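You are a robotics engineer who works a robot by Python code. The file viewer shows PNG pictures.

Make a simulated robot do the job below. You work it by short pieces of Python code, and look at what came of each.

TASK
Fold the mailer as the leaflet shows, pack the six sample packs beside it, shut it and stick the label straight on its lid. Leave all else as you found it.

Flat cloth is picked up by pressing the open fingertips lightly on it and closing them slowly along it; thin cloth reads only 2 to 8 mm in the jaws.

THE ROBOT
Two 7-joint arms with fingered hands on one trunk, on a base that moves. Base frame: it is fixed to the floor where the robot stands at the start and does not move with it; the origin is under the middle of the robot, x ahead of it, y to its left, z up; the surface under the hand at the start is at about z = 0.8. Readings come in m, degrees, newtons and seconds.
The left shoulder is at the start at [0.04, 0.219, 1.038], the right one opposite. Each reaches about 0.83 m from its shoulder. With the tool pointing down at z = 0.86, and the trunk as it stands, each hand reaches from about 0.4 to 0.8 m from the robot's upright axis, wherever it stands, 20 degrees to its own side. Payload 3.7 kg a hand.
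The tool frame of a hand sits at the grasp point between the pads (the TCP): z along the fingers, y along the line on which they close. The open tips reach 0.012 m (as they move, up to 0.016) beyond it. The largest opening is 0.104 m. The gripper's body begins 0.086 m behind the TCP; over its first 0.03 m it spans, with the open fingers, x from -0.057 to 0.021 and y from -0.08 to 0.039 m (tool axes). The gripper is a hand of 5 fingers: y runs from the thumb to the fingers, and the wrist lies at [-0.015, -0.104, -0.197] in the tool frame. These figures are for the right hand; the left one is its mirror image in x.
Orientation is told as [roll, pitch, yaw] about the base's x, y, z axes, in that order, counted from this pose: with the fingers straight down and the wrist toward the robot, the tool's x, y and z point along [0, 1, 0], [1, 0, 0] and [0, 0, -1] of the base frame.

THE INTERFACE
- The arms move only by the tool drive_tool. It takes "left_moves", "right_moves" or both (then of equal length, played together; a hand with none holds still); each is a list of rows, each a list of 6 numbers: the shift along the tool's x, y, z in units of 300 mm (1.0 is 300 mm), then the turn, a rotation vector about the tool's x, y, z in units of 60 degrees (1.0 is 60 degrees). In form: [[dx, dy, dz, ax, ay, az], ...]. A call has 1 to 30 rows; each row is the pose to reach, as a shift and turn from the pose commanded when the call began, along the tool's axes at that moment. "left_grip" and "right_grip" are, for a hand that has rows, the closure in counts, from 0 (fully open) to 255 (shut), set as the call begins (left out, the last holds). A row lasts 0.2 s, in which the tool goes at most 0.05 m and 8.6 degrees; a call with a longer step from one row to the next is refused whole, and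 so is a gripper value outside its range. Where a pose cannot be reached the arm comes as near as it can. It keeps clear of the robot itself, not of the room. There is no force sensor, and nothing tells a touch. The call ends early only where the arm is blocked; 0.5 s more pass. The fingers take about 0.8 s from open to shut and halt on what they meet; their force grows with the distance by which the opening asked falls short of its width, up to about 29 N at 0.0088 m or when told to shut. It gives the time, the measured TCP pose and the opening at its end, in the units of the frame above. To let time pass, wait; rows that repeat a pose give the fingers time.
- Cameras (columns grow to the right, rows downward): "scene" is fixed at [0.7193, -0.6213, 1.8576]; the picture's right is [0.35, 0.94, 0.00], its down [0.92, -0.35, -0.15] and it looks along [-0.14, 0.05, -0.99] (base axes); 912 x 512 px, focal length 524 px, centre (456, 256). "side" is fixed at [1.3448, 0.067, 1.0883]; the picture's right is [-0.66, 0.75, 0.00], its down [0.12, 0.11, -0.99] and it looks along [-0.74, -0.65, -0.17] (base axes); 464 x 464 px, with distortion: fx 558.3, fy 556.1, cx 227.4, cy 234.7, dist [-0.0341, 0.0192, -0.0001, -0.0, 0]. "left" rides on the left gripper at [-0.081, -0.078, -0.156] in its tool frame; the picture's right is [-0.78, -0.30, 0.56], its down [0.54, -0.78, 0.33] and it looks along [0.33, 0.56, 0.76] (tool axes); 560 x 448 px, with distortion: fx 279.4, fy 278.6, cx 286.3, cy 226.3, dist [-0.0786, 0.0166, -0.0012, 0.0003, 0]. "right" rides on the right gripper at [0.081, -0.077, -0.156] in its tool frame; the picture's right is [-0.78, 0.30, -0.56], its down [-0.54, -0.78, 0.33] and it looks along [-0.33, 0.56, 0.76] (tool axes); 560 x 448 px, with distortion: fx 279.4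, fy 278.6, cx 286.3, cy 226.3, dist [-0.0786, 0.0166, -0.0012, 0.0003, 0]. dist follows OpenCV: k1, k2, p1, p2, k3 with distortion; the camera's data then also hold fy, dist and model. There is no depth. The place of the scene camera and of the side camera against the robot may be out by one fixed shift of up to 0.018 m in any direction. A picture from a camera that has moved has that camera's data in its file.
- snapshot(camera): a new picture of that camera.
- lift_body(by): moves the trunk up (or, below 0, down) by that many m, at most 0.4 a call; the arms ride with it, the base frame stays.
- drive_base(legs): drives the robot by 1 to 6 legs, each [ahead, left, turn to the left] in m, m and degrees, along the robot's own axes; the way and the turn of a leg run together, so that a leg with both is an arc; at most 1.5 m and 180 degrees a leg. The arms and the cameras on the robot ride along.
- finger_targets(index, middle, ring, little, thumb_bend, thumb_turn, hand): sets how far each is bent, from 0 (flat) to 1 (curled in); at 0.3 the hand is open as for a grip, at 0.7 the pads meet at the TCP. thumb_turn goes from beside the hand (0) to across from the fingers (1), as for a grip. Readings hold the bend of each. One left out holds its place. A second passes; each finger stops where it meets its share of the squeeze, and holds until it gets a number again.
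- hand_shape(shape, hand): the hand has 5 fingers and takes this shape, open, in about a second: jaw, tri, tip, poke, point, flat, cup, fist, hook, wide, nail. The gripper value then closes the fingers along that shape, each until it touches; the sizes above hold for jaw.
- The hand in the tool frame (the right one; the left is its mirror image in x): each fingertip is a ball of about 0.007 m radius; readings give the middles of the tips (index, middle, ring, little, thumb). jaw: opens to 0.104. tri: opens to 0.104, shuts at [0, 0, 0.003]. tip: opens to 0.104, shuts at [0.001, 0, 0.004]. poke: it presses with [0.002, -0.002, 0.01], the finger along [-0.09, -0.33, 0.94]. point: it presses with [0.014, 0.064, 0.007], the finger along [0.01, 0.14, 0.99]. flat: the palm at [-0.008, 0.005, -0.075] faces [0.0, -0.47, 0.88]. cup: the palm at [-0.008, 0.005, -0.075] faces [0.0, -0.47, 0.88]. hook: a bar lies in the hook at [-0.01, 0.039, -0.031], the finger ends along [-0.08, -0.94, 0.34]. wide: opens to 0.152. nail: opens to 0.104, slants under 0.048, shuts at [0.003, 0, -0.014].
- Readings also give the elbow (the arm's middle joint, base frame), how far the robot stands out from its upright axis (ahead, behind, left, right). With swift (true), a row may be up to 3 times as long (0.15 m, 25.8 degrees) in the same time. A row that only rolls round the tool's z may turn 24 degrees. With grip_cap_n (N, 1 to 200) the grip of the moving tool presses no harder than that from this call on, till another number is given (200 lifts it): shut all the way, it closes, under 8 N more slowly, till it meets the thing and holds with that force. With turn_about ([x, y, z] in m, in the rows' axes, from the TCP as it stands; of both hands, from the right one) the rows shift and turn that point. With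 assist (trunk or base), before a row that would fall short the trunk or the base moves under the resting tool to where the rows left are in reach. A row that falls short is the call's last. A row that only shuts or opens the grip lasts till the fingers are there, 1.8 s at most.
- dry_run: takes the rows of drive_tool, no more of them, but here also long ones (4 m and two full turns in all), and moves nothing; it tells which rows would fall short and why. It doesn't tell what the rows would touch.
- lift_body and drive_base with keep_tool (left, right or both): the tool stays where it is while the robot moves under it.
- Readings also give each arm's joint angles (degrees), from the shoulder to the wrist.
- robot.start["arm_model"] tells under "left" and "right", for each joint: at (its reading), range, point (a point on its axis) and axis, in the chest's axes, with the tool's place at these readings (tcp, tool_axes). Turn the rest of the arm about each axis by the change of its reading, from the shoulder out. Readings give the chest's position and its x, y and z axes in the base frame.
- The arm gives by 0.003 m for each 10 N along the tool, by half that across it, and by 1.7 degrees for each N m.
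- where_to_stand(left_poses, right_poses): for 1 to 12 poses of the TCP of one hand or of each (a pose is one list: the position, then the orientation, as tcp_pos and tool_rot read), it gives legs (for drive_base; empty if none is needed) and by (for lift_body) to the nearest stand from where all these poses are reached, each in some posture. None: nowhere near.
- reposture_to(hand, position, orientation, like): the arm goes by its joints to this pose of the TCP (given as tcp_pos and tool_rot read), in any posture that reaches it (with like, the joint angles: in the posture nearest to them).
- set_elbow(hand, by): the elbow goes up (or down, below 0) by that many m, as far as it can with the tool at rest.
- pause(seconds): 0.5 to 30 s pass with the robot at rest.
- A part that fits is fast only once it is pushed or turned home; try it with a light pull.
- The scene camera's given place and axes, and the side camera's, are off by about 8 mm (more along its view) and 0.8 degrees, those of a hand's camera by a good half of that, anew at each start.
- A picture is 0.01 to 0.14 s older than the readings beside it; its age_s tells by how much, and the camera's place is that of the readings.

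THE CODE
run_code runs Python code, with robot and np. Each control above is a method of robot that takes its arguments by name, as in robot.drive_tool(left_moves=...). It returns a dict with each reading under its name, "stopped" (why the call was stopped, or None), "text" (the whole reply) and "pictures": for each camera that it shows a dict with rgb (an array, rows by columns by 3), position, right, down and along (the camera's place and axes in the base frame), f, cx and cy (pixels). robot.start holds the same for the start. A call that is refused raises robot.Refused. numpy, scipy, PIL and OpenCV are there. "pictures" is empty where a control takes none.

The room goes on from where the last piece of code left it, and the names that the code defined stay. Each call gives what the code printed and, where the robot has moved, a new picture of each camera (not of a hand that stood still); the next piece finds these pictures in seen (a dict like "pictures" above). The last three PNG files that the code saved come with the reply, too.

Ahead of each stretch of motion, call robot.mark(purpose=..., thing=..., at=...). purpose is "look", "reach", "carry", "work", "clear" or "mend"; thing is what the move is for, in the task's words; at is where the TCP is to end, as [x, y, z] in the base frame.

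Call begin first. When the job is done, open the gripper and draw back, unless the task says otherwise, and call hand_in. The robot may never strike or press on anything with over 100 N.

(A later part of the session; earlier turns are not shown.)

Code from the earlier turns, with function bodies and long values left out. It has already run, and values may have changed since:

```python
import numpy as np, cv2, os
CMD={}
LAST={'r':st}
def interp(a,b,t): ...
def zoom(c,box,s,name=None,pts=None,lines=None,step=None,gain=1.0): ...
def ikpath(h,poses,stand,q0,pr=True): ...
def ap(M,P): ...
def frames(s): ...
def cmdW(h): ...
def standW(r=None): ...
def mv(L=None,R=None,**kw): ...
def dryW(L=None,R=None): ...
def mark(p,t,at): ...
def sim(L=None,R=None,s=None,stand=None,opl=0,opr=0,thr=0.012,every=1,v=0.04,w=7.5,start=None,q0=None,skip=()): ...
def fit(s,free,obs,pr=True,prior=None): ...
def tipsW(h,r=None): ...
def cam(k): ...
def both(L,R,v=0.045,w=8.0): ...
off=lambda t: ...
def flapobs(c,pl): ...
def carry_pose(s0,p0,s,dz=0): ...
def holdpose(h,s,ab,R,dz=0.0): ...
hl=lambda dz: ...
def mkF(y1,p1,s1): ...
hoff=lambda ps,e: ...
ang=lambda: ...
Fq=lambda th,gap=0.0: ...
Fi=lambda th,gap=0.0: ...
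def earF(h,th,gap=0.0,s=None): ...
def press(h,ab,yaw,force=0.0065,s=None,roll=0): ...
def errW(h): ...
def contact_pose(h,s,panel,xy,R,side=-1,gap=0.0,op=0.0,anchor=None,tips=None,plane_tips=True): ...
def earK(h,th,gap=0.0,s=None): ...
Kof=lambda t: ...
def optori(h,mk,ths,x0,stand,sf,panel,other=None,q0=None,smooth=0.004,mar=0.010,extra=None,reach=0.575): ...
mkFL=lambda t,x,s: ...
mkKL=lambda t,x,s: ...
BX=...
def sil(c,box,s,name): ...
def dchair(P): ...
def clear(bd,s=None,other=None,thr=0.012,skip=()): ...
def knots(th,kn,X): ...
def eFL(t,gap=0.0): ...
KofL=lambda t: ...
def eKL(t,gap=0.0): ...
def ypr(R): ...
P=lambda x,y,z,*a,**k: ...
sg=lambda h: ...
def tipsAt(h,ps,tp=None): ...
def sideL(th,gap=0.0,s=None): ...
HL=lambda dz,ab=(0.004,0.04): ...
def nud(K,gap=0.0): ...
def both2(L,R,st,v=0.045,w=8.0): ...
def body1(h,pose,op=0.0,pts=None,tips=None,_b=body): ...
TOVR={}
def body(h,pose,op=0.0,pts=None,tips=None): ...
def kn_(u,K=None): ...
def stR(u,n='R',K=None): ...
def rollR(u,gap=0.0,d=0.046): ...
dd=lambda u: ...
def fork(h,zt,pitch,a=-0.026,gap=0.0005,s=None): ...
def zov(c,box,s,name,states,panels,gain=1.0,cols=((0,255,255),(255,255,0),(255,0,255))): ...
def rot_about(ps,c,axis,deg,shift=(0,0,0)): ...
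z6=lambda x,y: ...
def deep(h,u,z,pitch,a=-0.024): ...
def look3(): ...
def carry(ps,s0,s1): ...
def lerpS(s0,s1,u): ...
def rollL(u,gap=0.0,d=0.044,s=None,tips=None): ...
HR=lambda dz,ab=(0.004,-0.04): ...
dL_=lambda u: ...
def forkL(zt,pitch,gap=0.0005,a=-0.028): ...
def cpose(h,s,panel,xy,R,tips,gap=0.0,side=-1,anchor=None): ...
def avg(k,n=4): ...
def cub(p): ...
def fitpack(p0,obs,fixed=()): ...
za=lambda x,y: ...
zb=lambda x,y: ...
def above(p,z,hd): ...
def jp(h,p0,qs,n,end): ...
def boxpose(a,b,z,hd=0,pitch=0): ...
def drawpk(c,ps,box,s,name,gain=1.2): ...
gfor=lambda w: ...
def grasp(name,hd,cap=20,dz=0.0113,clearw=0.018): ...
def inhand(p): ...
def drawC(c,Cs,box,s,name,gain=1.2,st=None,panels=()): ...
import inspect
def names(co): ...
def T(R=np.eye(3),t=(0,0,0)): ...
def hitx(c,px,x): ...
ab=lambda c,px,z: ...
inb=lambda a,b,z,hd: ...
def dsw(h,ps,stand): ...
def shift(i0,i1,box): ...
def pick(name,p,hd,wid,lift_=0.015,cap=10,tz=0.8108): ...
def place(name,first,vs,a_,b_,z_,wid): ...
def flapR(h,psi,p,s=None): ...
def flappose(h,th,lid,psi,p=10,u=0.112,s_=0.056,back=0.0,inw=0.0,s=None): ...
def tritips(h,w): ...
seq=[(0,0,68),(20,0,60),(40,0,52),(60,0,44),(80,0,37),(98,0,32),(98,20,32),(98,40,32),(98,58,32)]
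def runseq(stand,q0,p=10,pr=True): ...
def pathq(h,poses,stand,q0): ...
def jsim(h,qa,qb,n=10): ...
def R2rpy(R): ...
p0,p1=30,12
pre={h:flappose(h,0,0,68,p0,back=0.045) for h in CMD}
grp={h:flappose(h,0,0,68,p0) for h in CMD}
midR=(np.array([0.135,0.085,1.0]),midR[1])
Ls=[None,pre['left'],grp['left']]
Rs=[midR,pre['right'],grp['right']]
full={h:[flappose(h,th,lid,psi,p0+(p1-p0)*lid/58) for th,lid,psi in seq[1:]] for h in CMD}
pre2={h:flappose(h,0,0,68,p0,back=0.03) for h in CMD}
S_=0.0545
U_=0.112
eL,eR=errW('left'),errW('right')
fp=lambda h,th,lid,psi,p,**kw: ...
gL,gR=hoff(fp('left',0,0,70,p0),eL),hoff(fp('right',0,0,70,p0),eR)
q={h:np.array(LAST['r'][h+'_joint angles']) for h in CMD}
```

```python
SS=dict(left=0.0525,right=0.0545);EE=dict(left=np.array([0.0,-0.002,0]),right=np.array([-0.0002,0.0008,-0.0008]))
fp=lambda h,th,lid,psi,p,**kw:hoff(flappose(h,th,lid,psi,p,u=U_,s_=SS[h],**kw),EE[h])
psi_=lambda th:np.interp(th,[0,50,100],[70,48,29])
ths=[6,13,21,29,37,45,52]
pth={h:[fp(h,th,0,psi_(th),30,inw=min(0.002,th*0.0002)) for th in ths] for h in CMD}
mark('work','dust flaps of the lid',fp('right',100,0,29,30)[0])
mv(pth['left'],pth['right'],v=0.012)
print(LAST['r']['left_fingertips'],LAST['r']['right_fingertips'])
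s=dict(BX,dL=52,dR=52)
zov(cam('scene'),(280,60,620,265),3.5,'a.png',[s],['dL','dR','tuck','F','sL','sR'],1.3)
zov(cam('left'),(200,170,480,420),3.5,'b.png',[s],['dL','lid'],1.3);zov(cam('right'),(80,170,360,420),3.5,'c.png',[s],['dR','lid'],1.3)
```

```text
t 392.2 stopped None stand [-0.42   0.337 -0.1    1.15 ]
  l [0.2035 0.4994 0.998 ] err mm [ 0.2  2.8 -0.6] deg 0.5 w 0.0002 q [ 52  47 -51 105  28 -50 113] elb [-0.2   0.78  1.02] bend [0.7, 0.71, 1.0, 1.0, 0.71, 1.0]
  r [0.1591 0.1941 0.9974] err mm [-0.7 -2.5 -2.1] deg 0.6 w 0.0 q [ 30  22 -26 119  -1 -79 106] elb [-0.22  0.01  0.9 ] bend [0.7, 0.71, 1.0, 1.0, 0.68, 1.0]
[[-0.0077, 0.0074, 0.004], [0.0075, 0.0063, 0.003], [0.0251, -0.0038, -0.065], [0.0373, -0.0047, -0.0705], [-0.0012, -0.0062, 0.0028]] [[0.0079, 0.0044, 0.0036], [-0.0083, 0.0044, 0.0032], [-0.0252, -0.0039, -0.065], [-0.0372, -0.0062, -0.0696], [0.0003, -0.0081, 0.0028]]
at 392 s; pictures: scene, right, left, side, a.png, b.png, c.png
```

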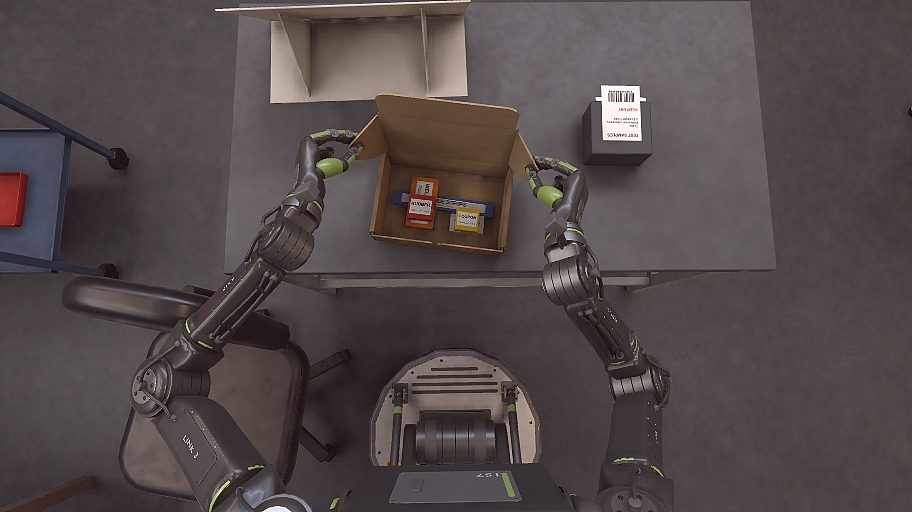

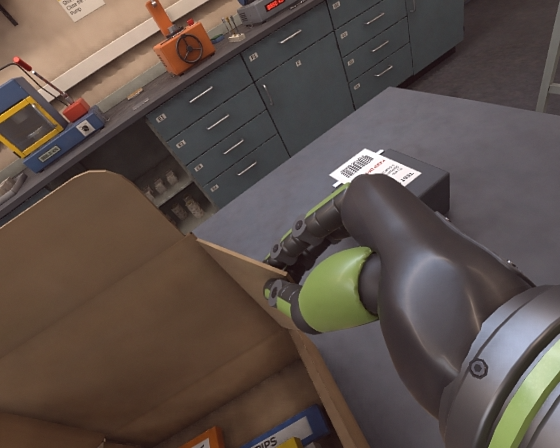

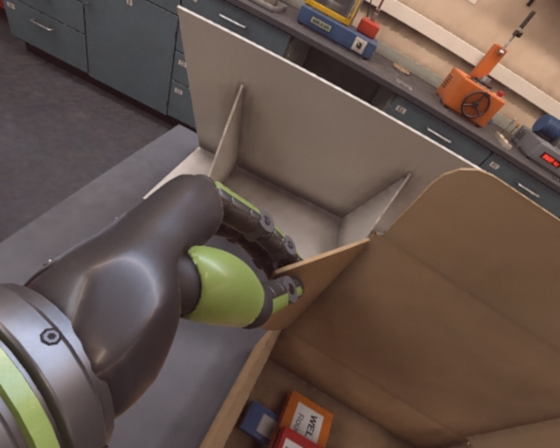

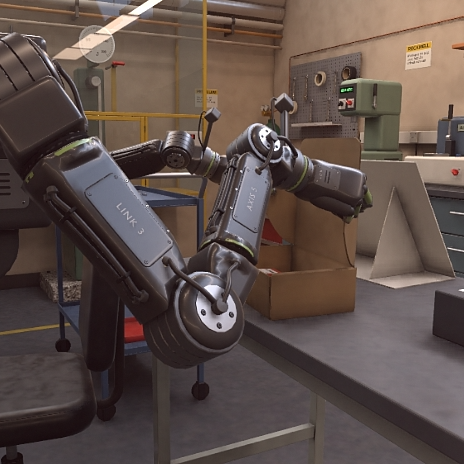

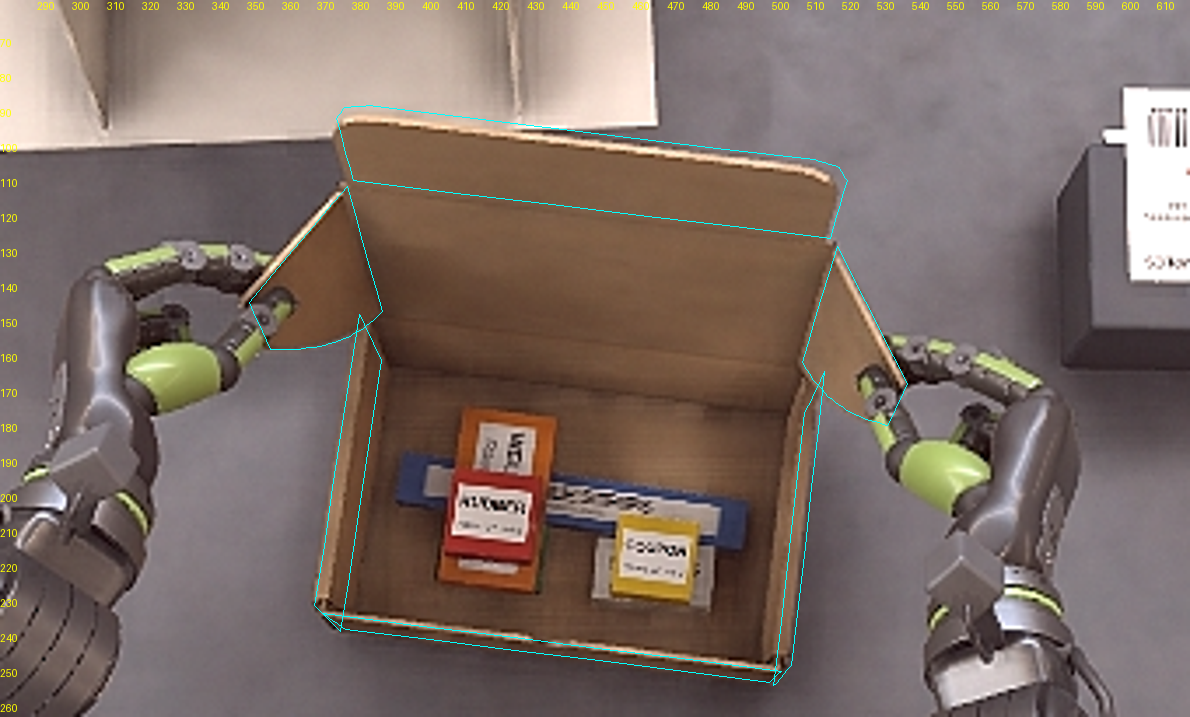

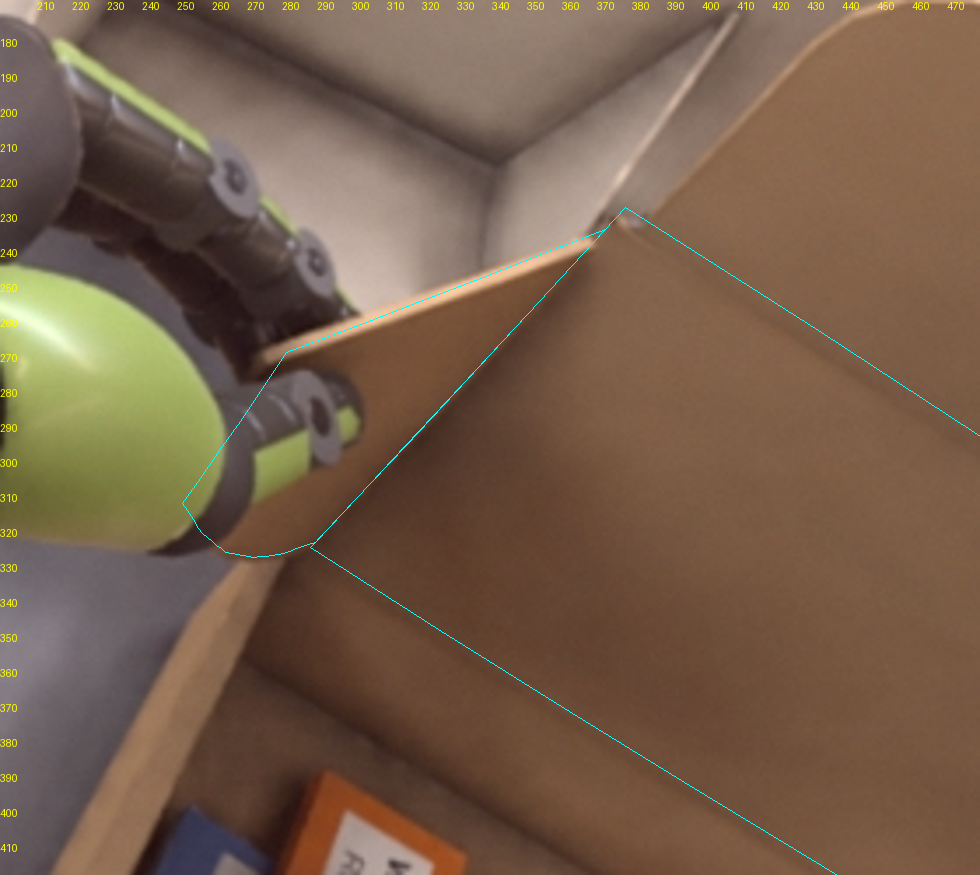

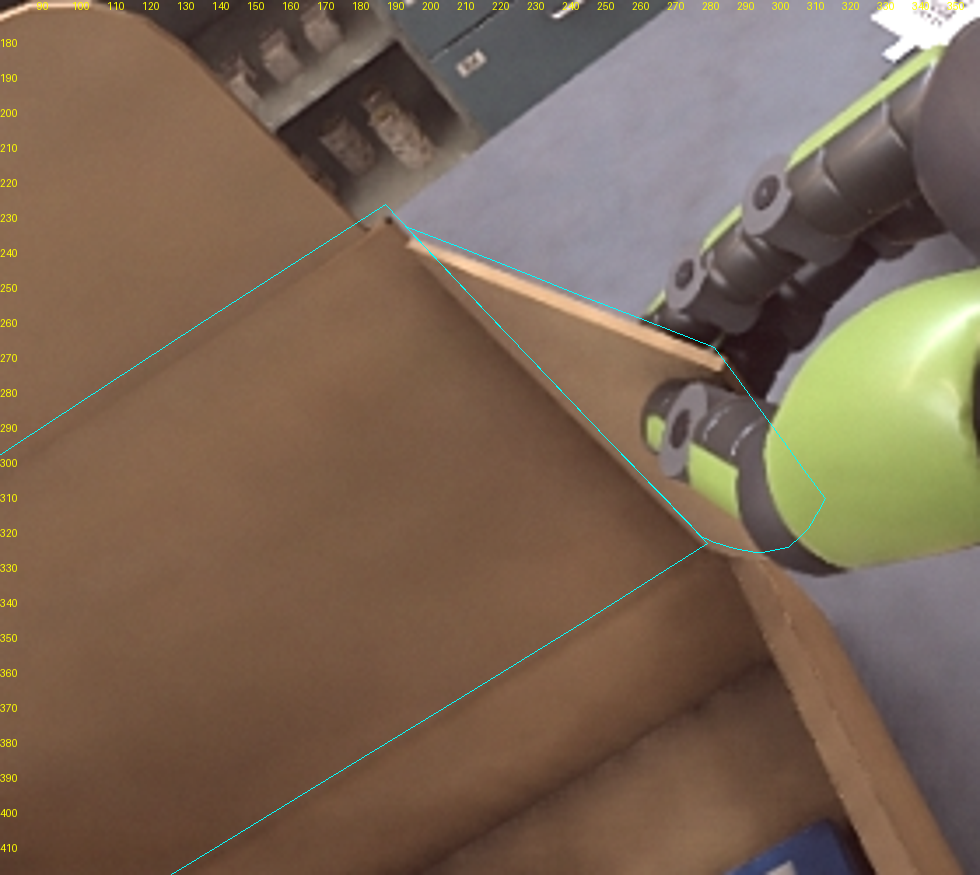

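```python
ths=[61,70,79,88,95,100]
pth={h:[fp(h,th,0,psi_(th),30,inw=0.0035 if h=='left' else 0.002) for th in ths] for h in CMD}
mv(pth['left'],pth['right'],v=0.012)
print(LAST['r']['left_fingertips'],LAST['r']['right_fingertips'])
s=dict(BX,dL=98,dR=98)
zov(cam('scene'),(320,70,580,265),4.5,'a.png',[s],['dL','dR','tuck','F','sL','sR'],1.3)
zov(cam('left'),(200,170,480,420),3.5,'b.png',[s],['dL','lid','iL'],1.3);zov(cam('right'),(80,170,360,420),3.5,'c.png',[s],['dR','lid','iR'],1.3)
```

```text
t 394.0 stopped None stand [-0.42   0.338 -0.1    1.15 ]
  l [0.1877 0.4618 1.0004] err mm [1.4 7.  1.2] deg 1.4 w 0.0009 q [ 50  33 -53 112   3 -80 131] elb [-0.16  0.71  0.99] bend [0.67, 0.7, 1.0, 1.0, 0.7, 1.0]
  r [0.153  0.2349 1.    ] err mm [-1.7 -6.6 -0.1] deg 1.8 w 0.0 q [ 37   9 -40 112 -27 -99 120] elb [-0.18  0.08  0.91] bend [0.66, 0.71, 1.0, 1.0, 0.69, 1.0]
[[-0.0083, 0.0104, 0.0051], [0.0098, 0.0073, 0.0039], [0.0251, -0.0038, -0.065], [0.0373, -0.0047, -0.0705], [-0.0023, -0.0069, 0.0029]] [[0.0088, 0.0078, 0.0047], [-0.01, 0.0044, 0.0035], [-0.0252, -0.0039, -0.065], [-0.0372, -0.0062, -0.0696], [0.0034, -0.0102, 0.003]]
at 394 s; pictures: scene, right, left, side, a.png, b.png, c.png
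```

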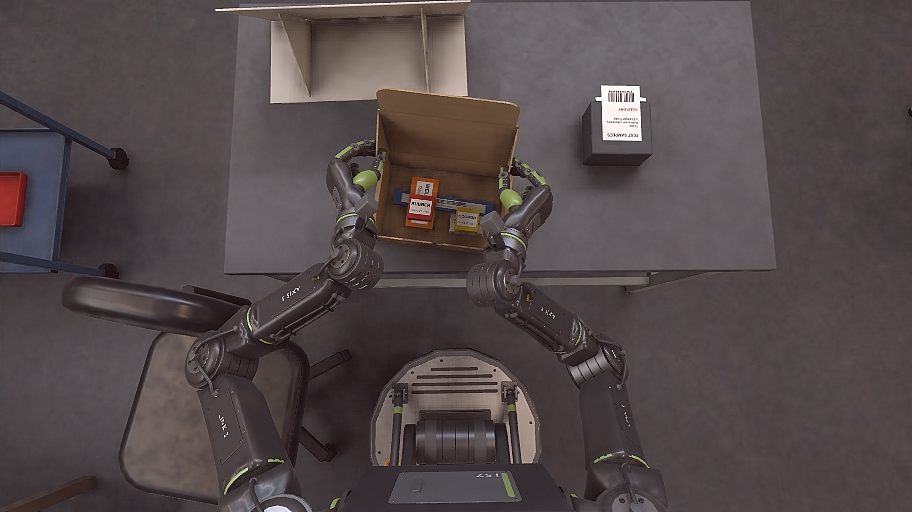

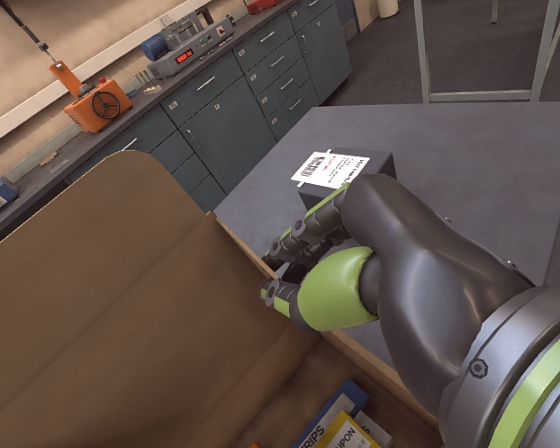

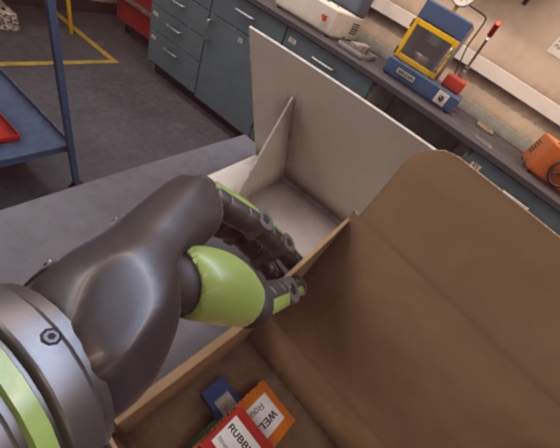

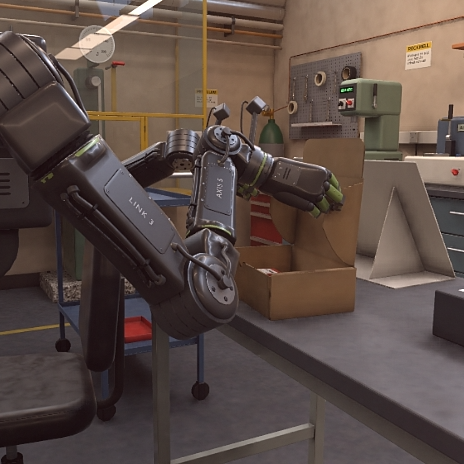

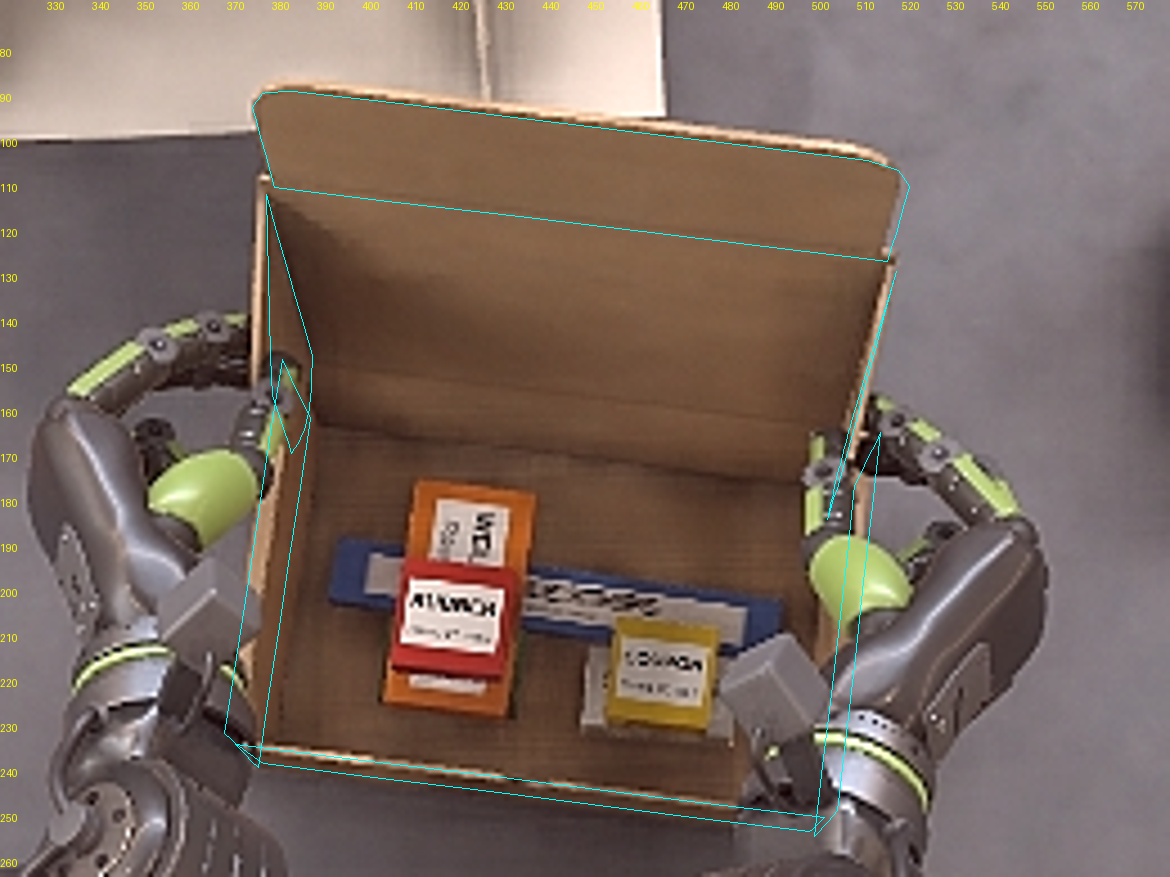

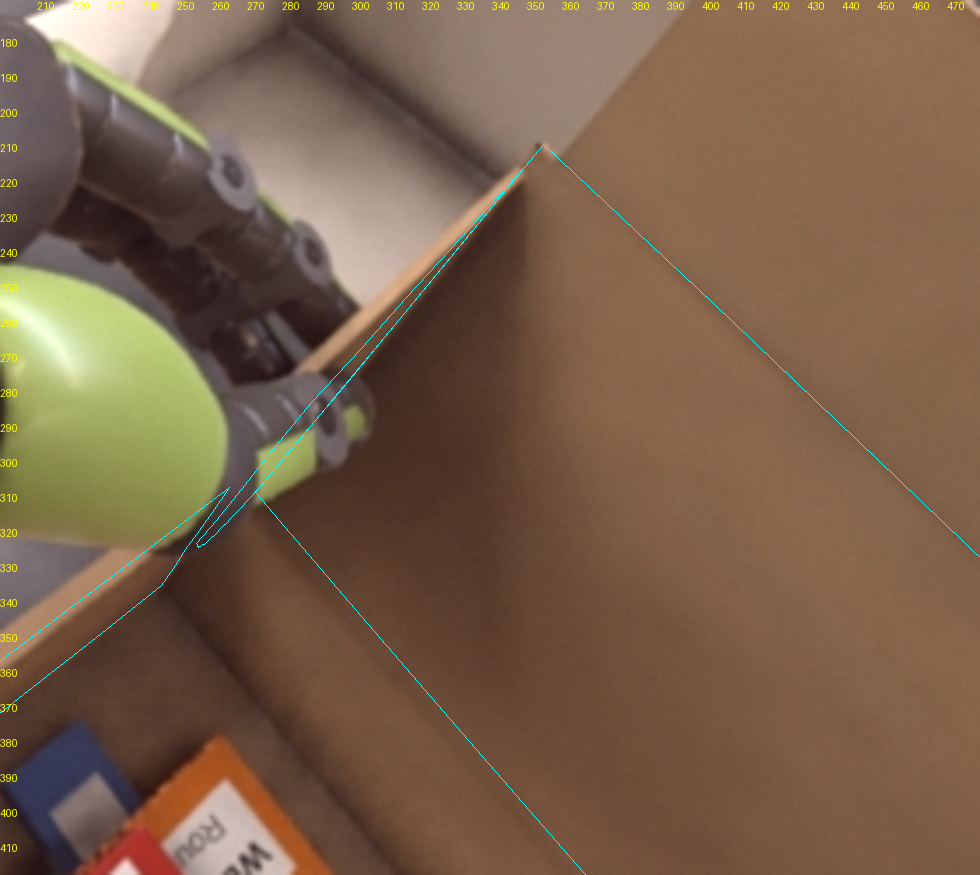

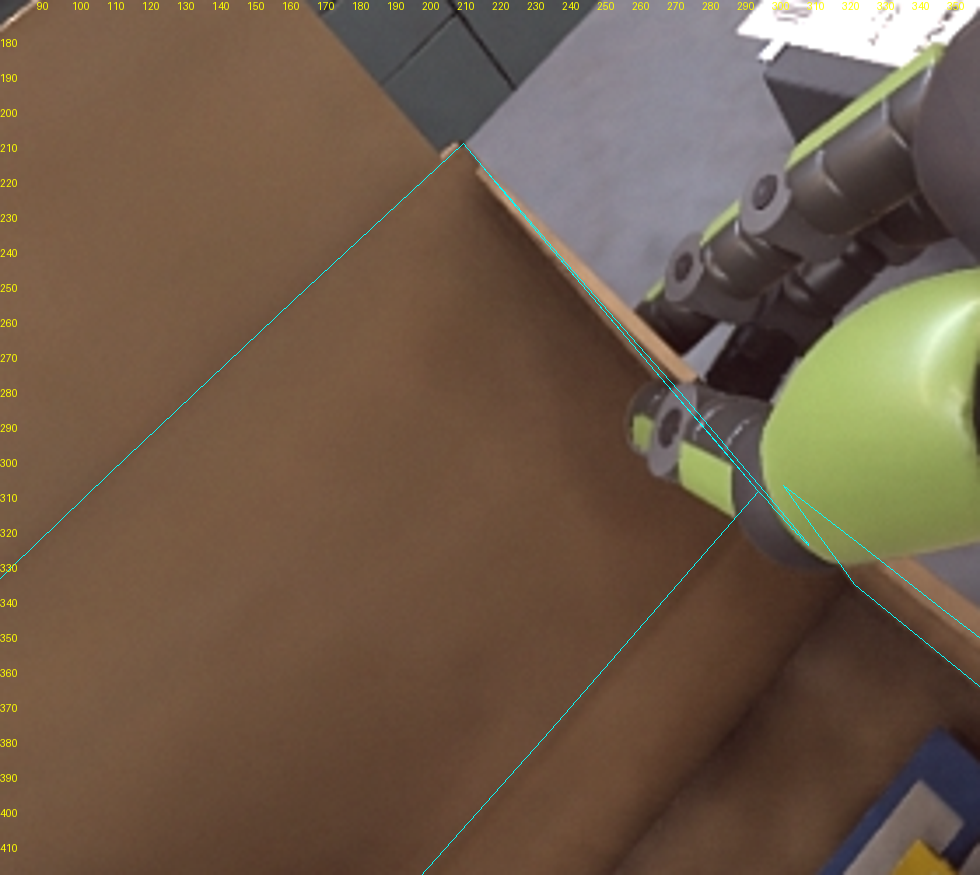

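```python
cl=cam('left');cr=cam('right');cs=cam('scene')
eL_=[[0.0,-0.153],[0.069,-0.129]];eR_=[[0.0,0.153],[0.069,0.129]]
s=fit(dict(BX,dL=95,dR=95),['dL','dR','lid','Y'],[(cl,'dL',eL_,(290,271.5)),(cl,'dL',eL_,(344,218)),(cr,'dR',eR_,(274,274)),(cr,'dR',eR_,(214.5,217)),(cs,'dL',eL_,(374.3,150)),(cs,'dL',eL_,(376,115)),(cs,'dR',eR_,(506,168)),(cs,'dR',eR_,(514.5,132)),(cs,'tuck',[[0.073,0.09],[0.073,-0.09]],(440,93.5))])
for h in CMD: print(h,ap(np.linalg.inv(frames(s)['dL' if h=='left' else 'dR']),tipsW(h)[[0,1,4]]).round(4).tolist())
```

```text
{'dL': 95.6, 'dR': 92.8, 'lid': -1.2, 'Y': 0.3559} res [0.4 0.2 0.4 2.  2.5 1.2 4.  2.  0.2]
left [[0.0442, -0.1192, -0.0048], [0.0532, -0.1034, -0.0077], [0.0574, -0.1142, 0.007]]
right [[0.048, 0.1191, -0.0057], [0.0576, 0.1027, -0.008], [0.0603, 0.1144, 0.0078]]
at 394 s; pictures: none, as the robot has not moved
```

```python
lids=[0,6,13,20,27,34,40,46,52,57]
pth={h:[fp(h,100,l_,28,30-10*l_/58,inw=0.0072 if h=='left' else 0.0055) for l_ in lids] for h in CMD}
assert dryW(pth['left'],pth['right'])
mark('work','lid',pth['right'][-1][0])
mv(pth['left'][:6],pth['right'][:6],v=0.02)
s=dict(BX,dL=98,dR=98,lid=34)
zov(cam('scene'),(320,110,580,265),4.5,'a.png',[s],['dL','dR','tuck','F','sL','sR'],1.3)
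zov(cam('side'),(200,130,400,330),5,'b.png',[s],['dR','lid','tuck','sR'],1.3);zov(cam('right'),(80,170,400,448),3.5,'c.png',[s],['dR','lid','iR'],1.3)
```

```text
DRY: every row is in reach
t 395.7 stopped None stand [-0.424  0.339 -0.1    1.151]
  l [0.1302 0.4654 0.9608] err mm [0.2 6.3 7.1] deg 2.2 w 0.0 q [ 37  37 -55 121 -13 -78 143] elb [-0.22  0.74  0.95] bend [0.63, 0.68, 1.0, 1.0, 0.7, 1.0]
  r [0.0953 0.247  0.9599] err mm [-4.4 -5.9  6.4] deg 2.2 w 0.0 q [ 25  12 -48 119 -40 -96 131] elb [-0.24  0.06  0.87] bend [0.64, 0.7, 1.0, 1.0, 0.69, 1.0]
at 396 s; pictures: scene, right, left, side, a.png, b.png, c.png
```

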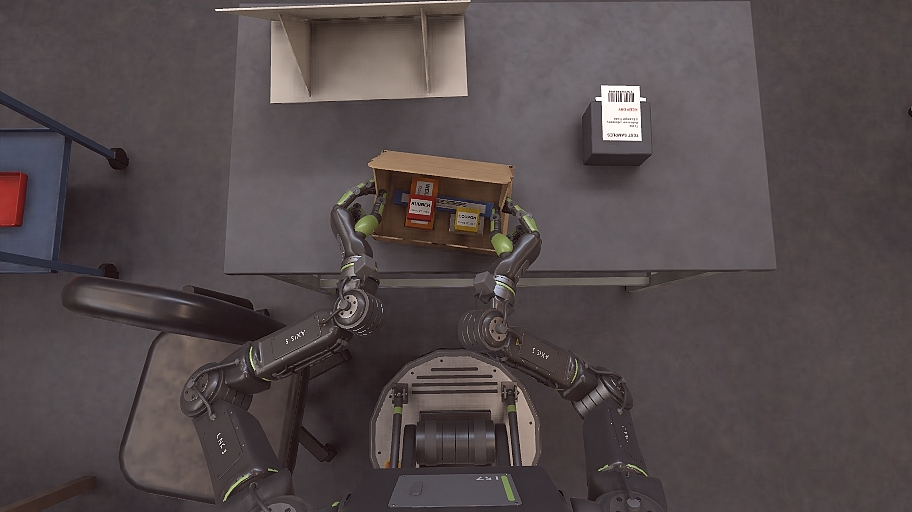

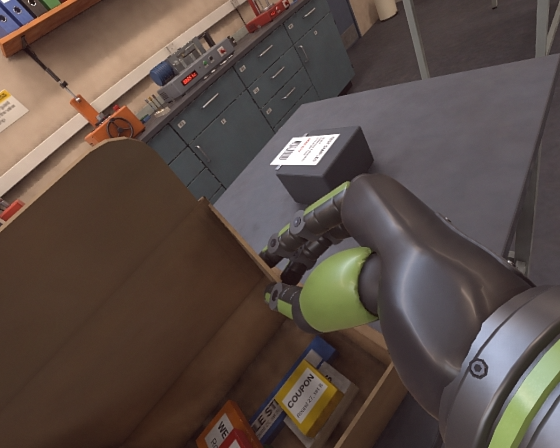

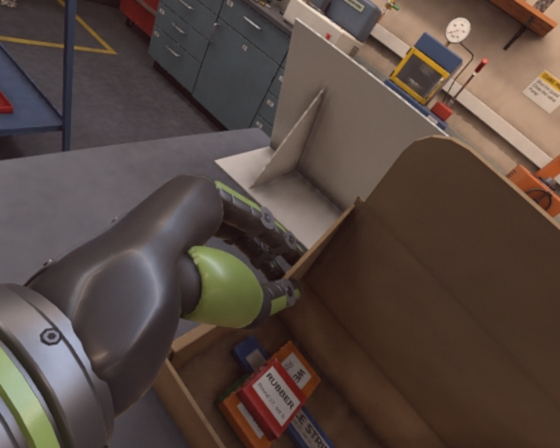

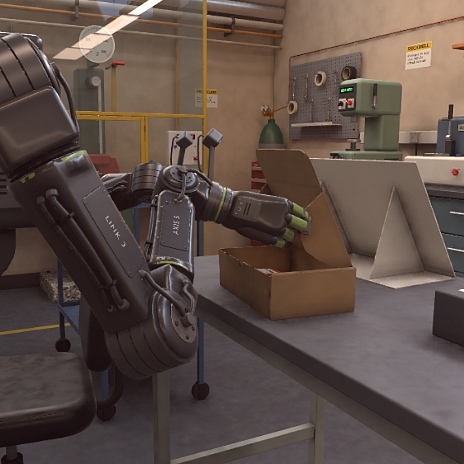

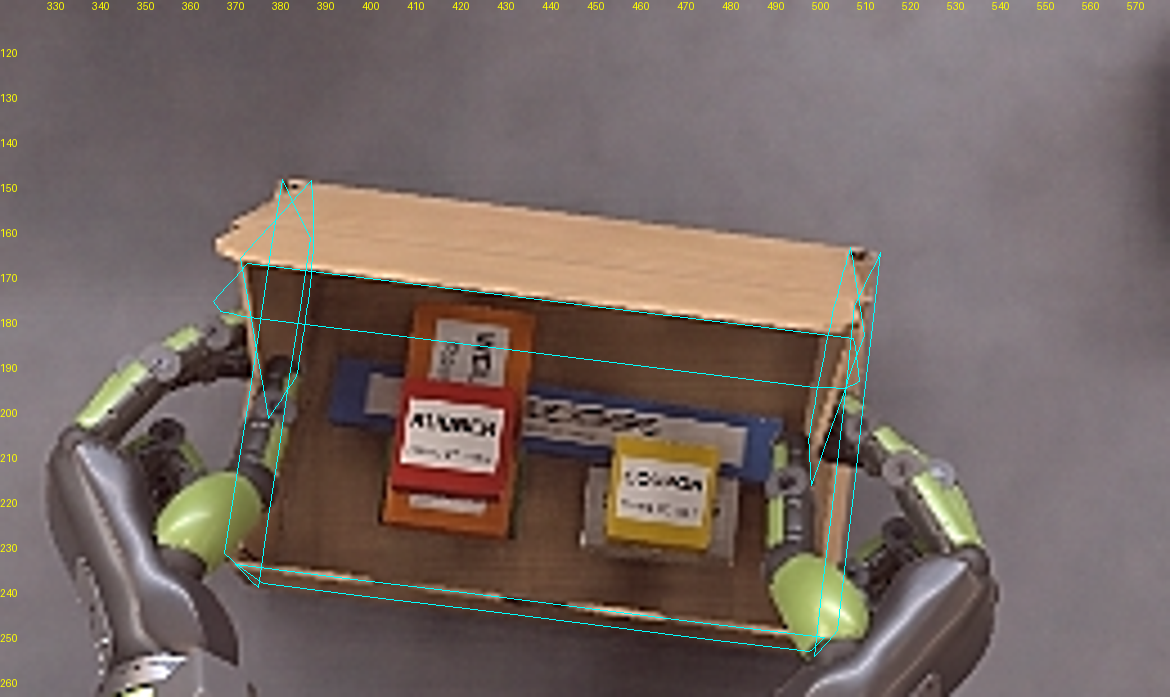

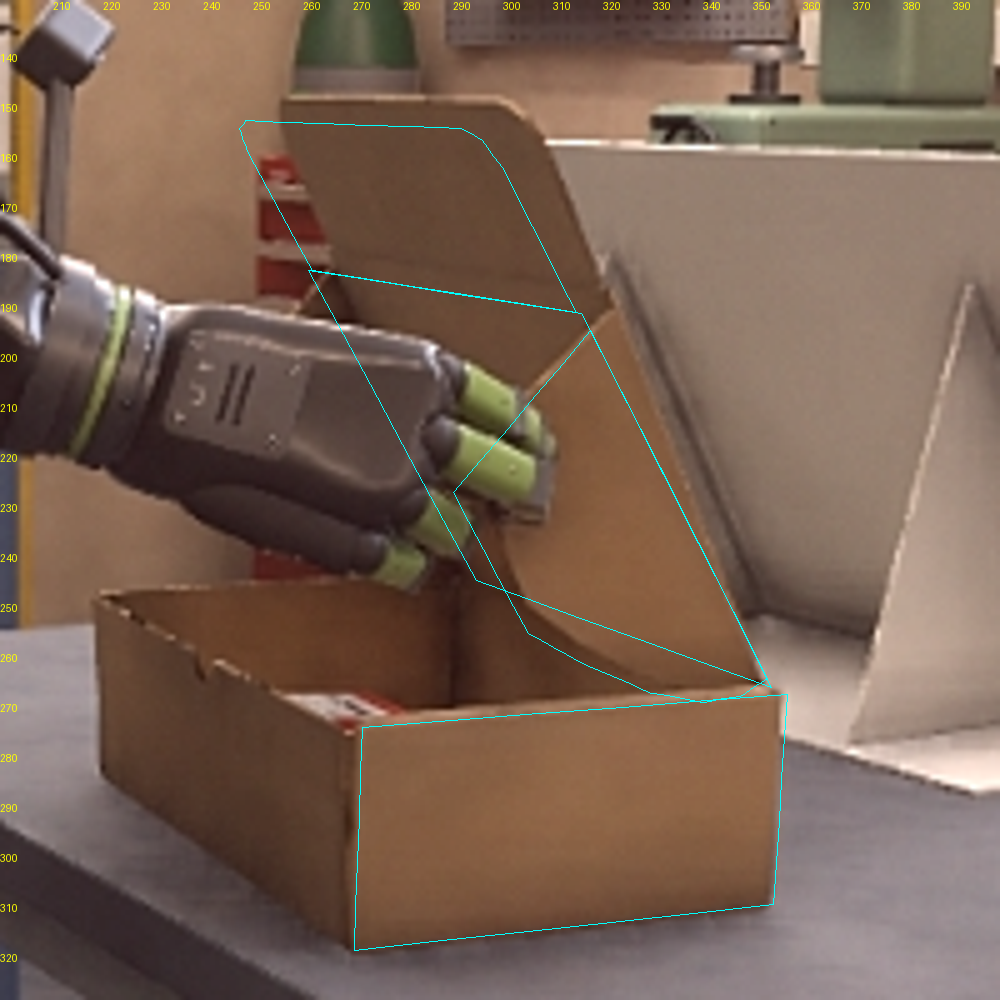

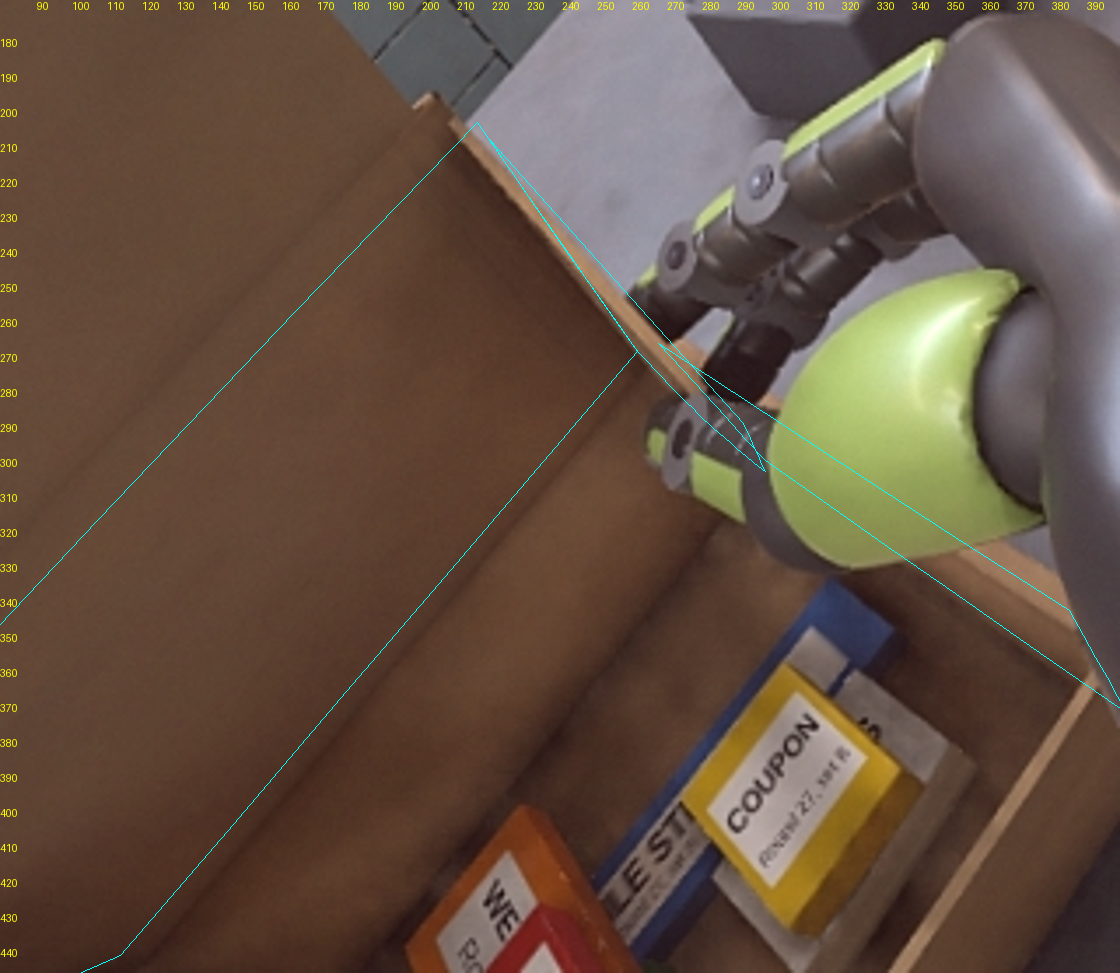

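```python
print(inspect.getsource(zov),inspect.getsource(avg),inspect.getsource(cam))
zoom(avg('side'),(290,225,370,295),13,'a.png',gain=1.5,step=10)
zoom(avg('left'),(160,230,340,400),6,'b.png',gain=1.8,step=10)
zoom(avg('right'),(220,220,400,390),6,'c.png',gain=1.8,step=10)
```

```text
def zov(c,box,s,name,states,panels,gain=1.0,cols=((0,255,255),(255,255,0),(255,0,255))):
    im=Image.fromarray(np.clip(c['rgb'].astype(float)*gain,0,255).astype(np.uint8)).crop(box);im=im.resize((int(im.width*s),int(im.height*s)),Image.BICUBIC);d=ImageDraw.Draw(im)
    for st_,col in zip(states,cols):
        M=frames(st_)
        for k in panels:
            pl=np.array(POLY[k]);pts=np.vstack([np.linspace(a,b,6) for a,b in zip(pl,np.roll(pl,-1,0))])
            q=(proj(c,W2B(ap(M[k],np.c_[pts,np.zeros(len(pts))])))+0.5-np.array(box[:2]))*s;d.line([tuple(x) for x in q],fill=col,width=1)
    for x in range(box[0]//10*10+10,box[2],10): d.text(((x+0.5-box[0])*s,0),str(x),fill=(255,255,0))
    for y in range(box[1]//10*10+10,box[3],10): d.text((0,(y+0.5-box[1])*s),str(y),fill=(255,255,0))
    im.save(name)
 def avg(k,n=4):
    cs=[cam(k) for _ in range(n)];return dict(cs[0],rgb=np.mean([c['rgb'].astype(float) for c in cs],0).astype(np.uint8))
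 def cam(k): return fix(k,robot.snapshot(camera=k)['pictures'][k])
at 396 s; pictures: a.png, b.png, c.png
```

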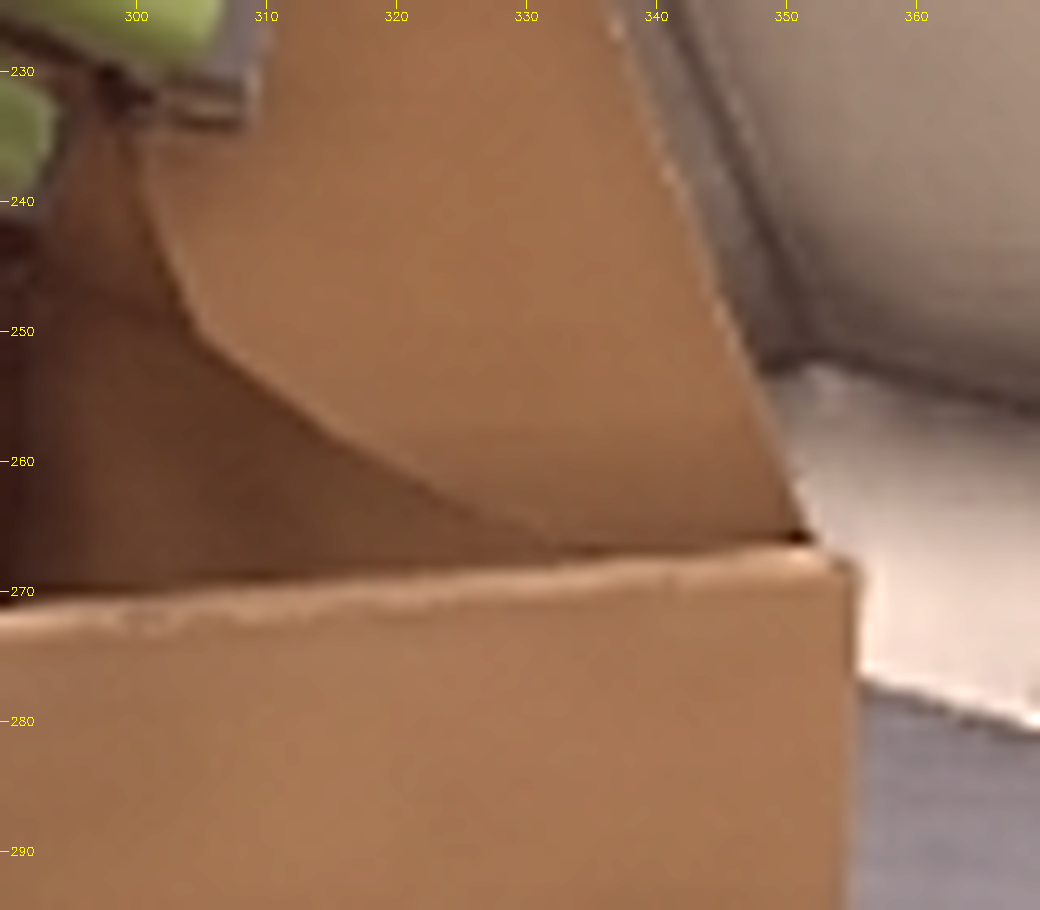

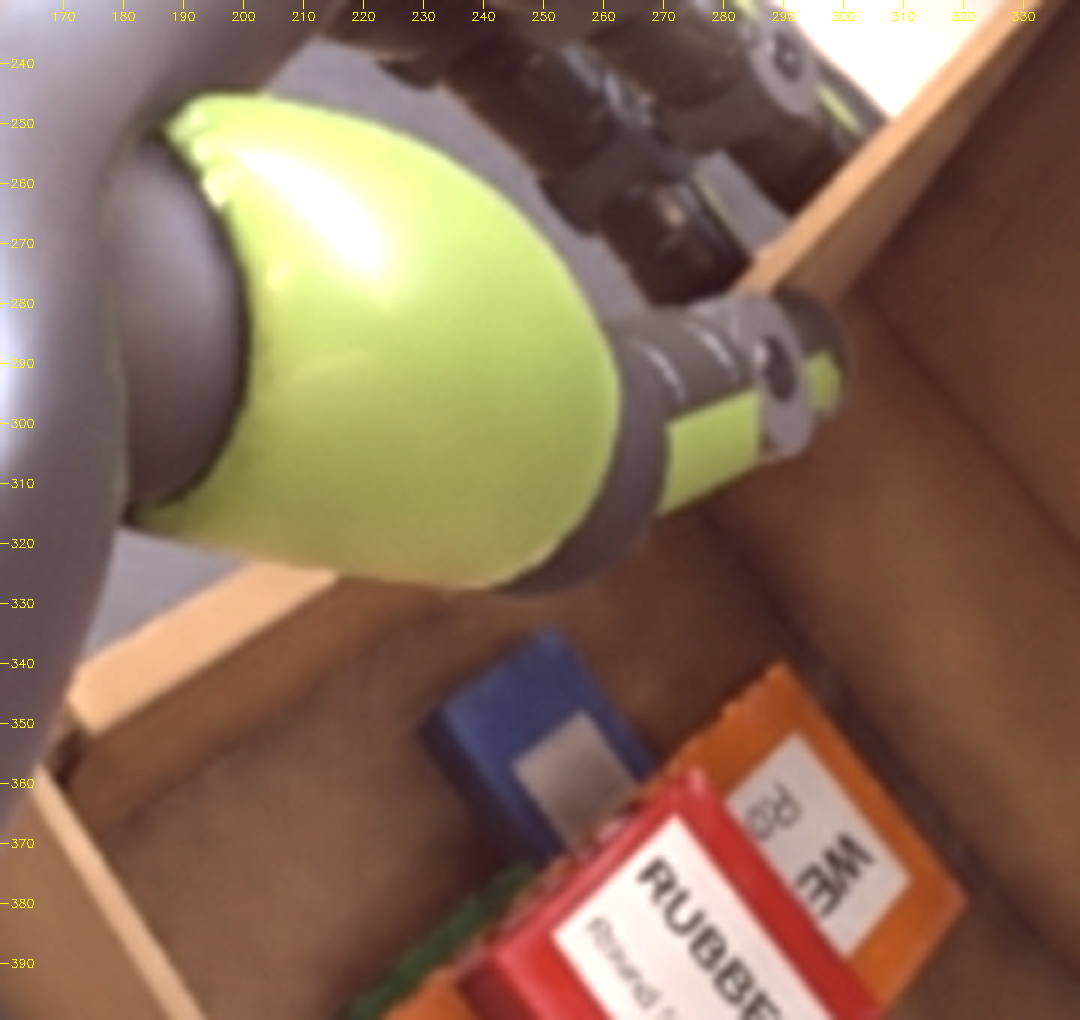

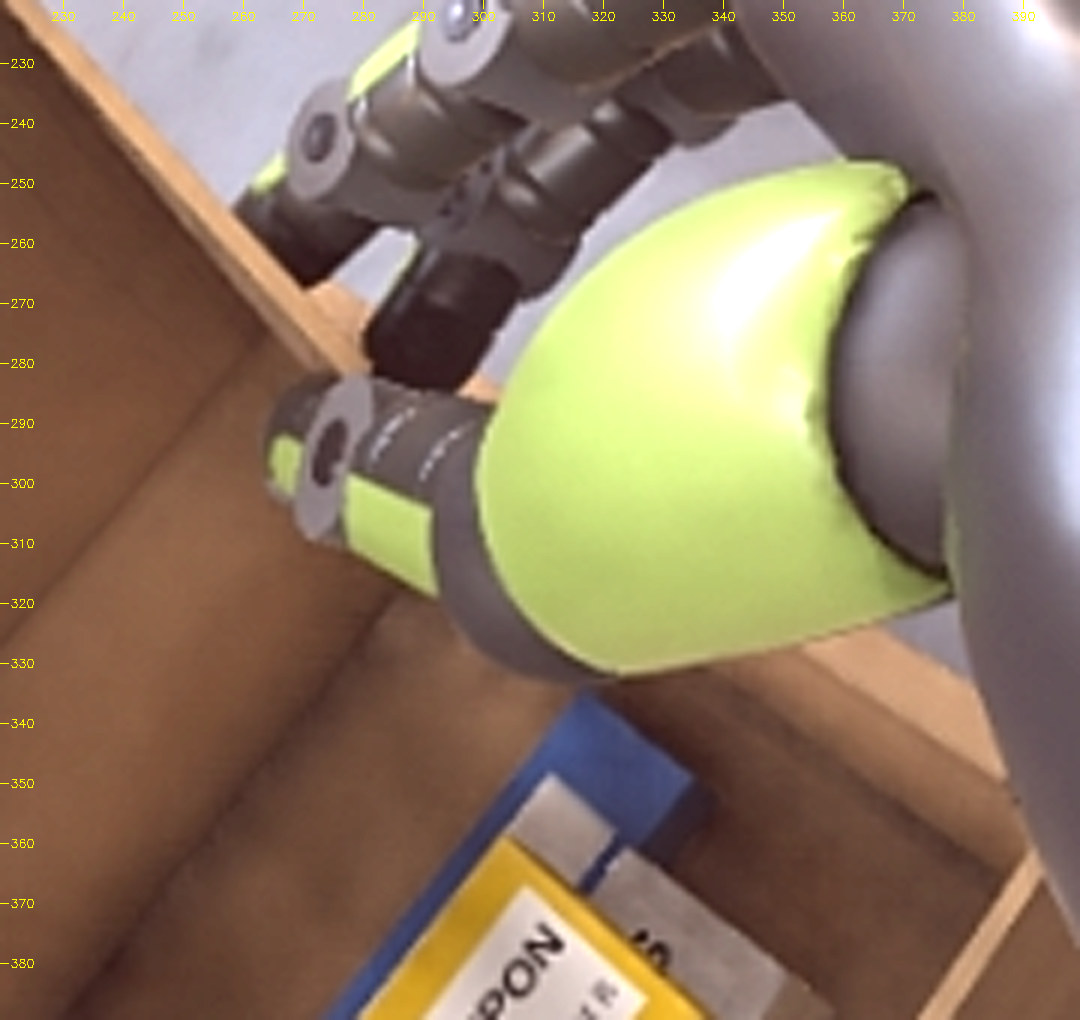

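```python
lids=[40,46,52,58]
pth={h:[fp(h,100,l_,28,30-10*l_/58,inw=0.0072 if h=='left' else 0.0055) for l_ in lids] for h in CMD}
mv(pth['left'][:3],pth['right'][:3],v=0.02)
print(LAST['r']['left_fingertips'],LAST['r']['right_fingertips'])
s=dict(BX,dL=98,dR=98,lid=46)
zov(cam('scene'),(320,130,580,285),4.5,'a.png',[s],['dL','dR','tuck','F','sL','sR'],1.3)
zov(cam('side'),(200,130,400,330),5,'b.png',[s],['dR','lid','tuck','sR'],1.3)
```

```text
t 396.8 stopped None stand [-0.423  0.338 -0.1    1.151]
  l [0.112  0.466  0.9224] err mm [-1.7  4.6  3.8] deg 1.6 w 0.0017 q [ 31  39 -57 121 -22 -73 150] elb [-0.24  0.74  0.94] bend [0.64, 0.7, 1.0, 1.0, 0.69, 1.0]
  r [0.0801 0.2512 0.9207] err mm [-3.7 -3.9  2.8] deg 1.5 w 0.0 q [ 19  14 -52 118 -45 -90 140] elb [-0.27  0.05  0.86] bend [0.66, 0.7, 1.0, 1.0, 0.68, 1.0]
[[-0.0096, 0.0111, 0.0049], [0.0086, 0.0076, 0.0049], [0.0251, -0.0038, -0.065], [0.0373, -0.0047, -0.0705], [0.0017, -0.0079, 0.0026]] [[0.009, 0.0092, 0.0044], [-0.0089, 0.0051, 0.0033], [-0.0252, -0.0039, -0.065], [-0.0372, -0.0062, -0.0696], [-0.002, -0.011, 0.0033]]
at 397 s; pictures: scene, right, left, side, a.png, b.png
```

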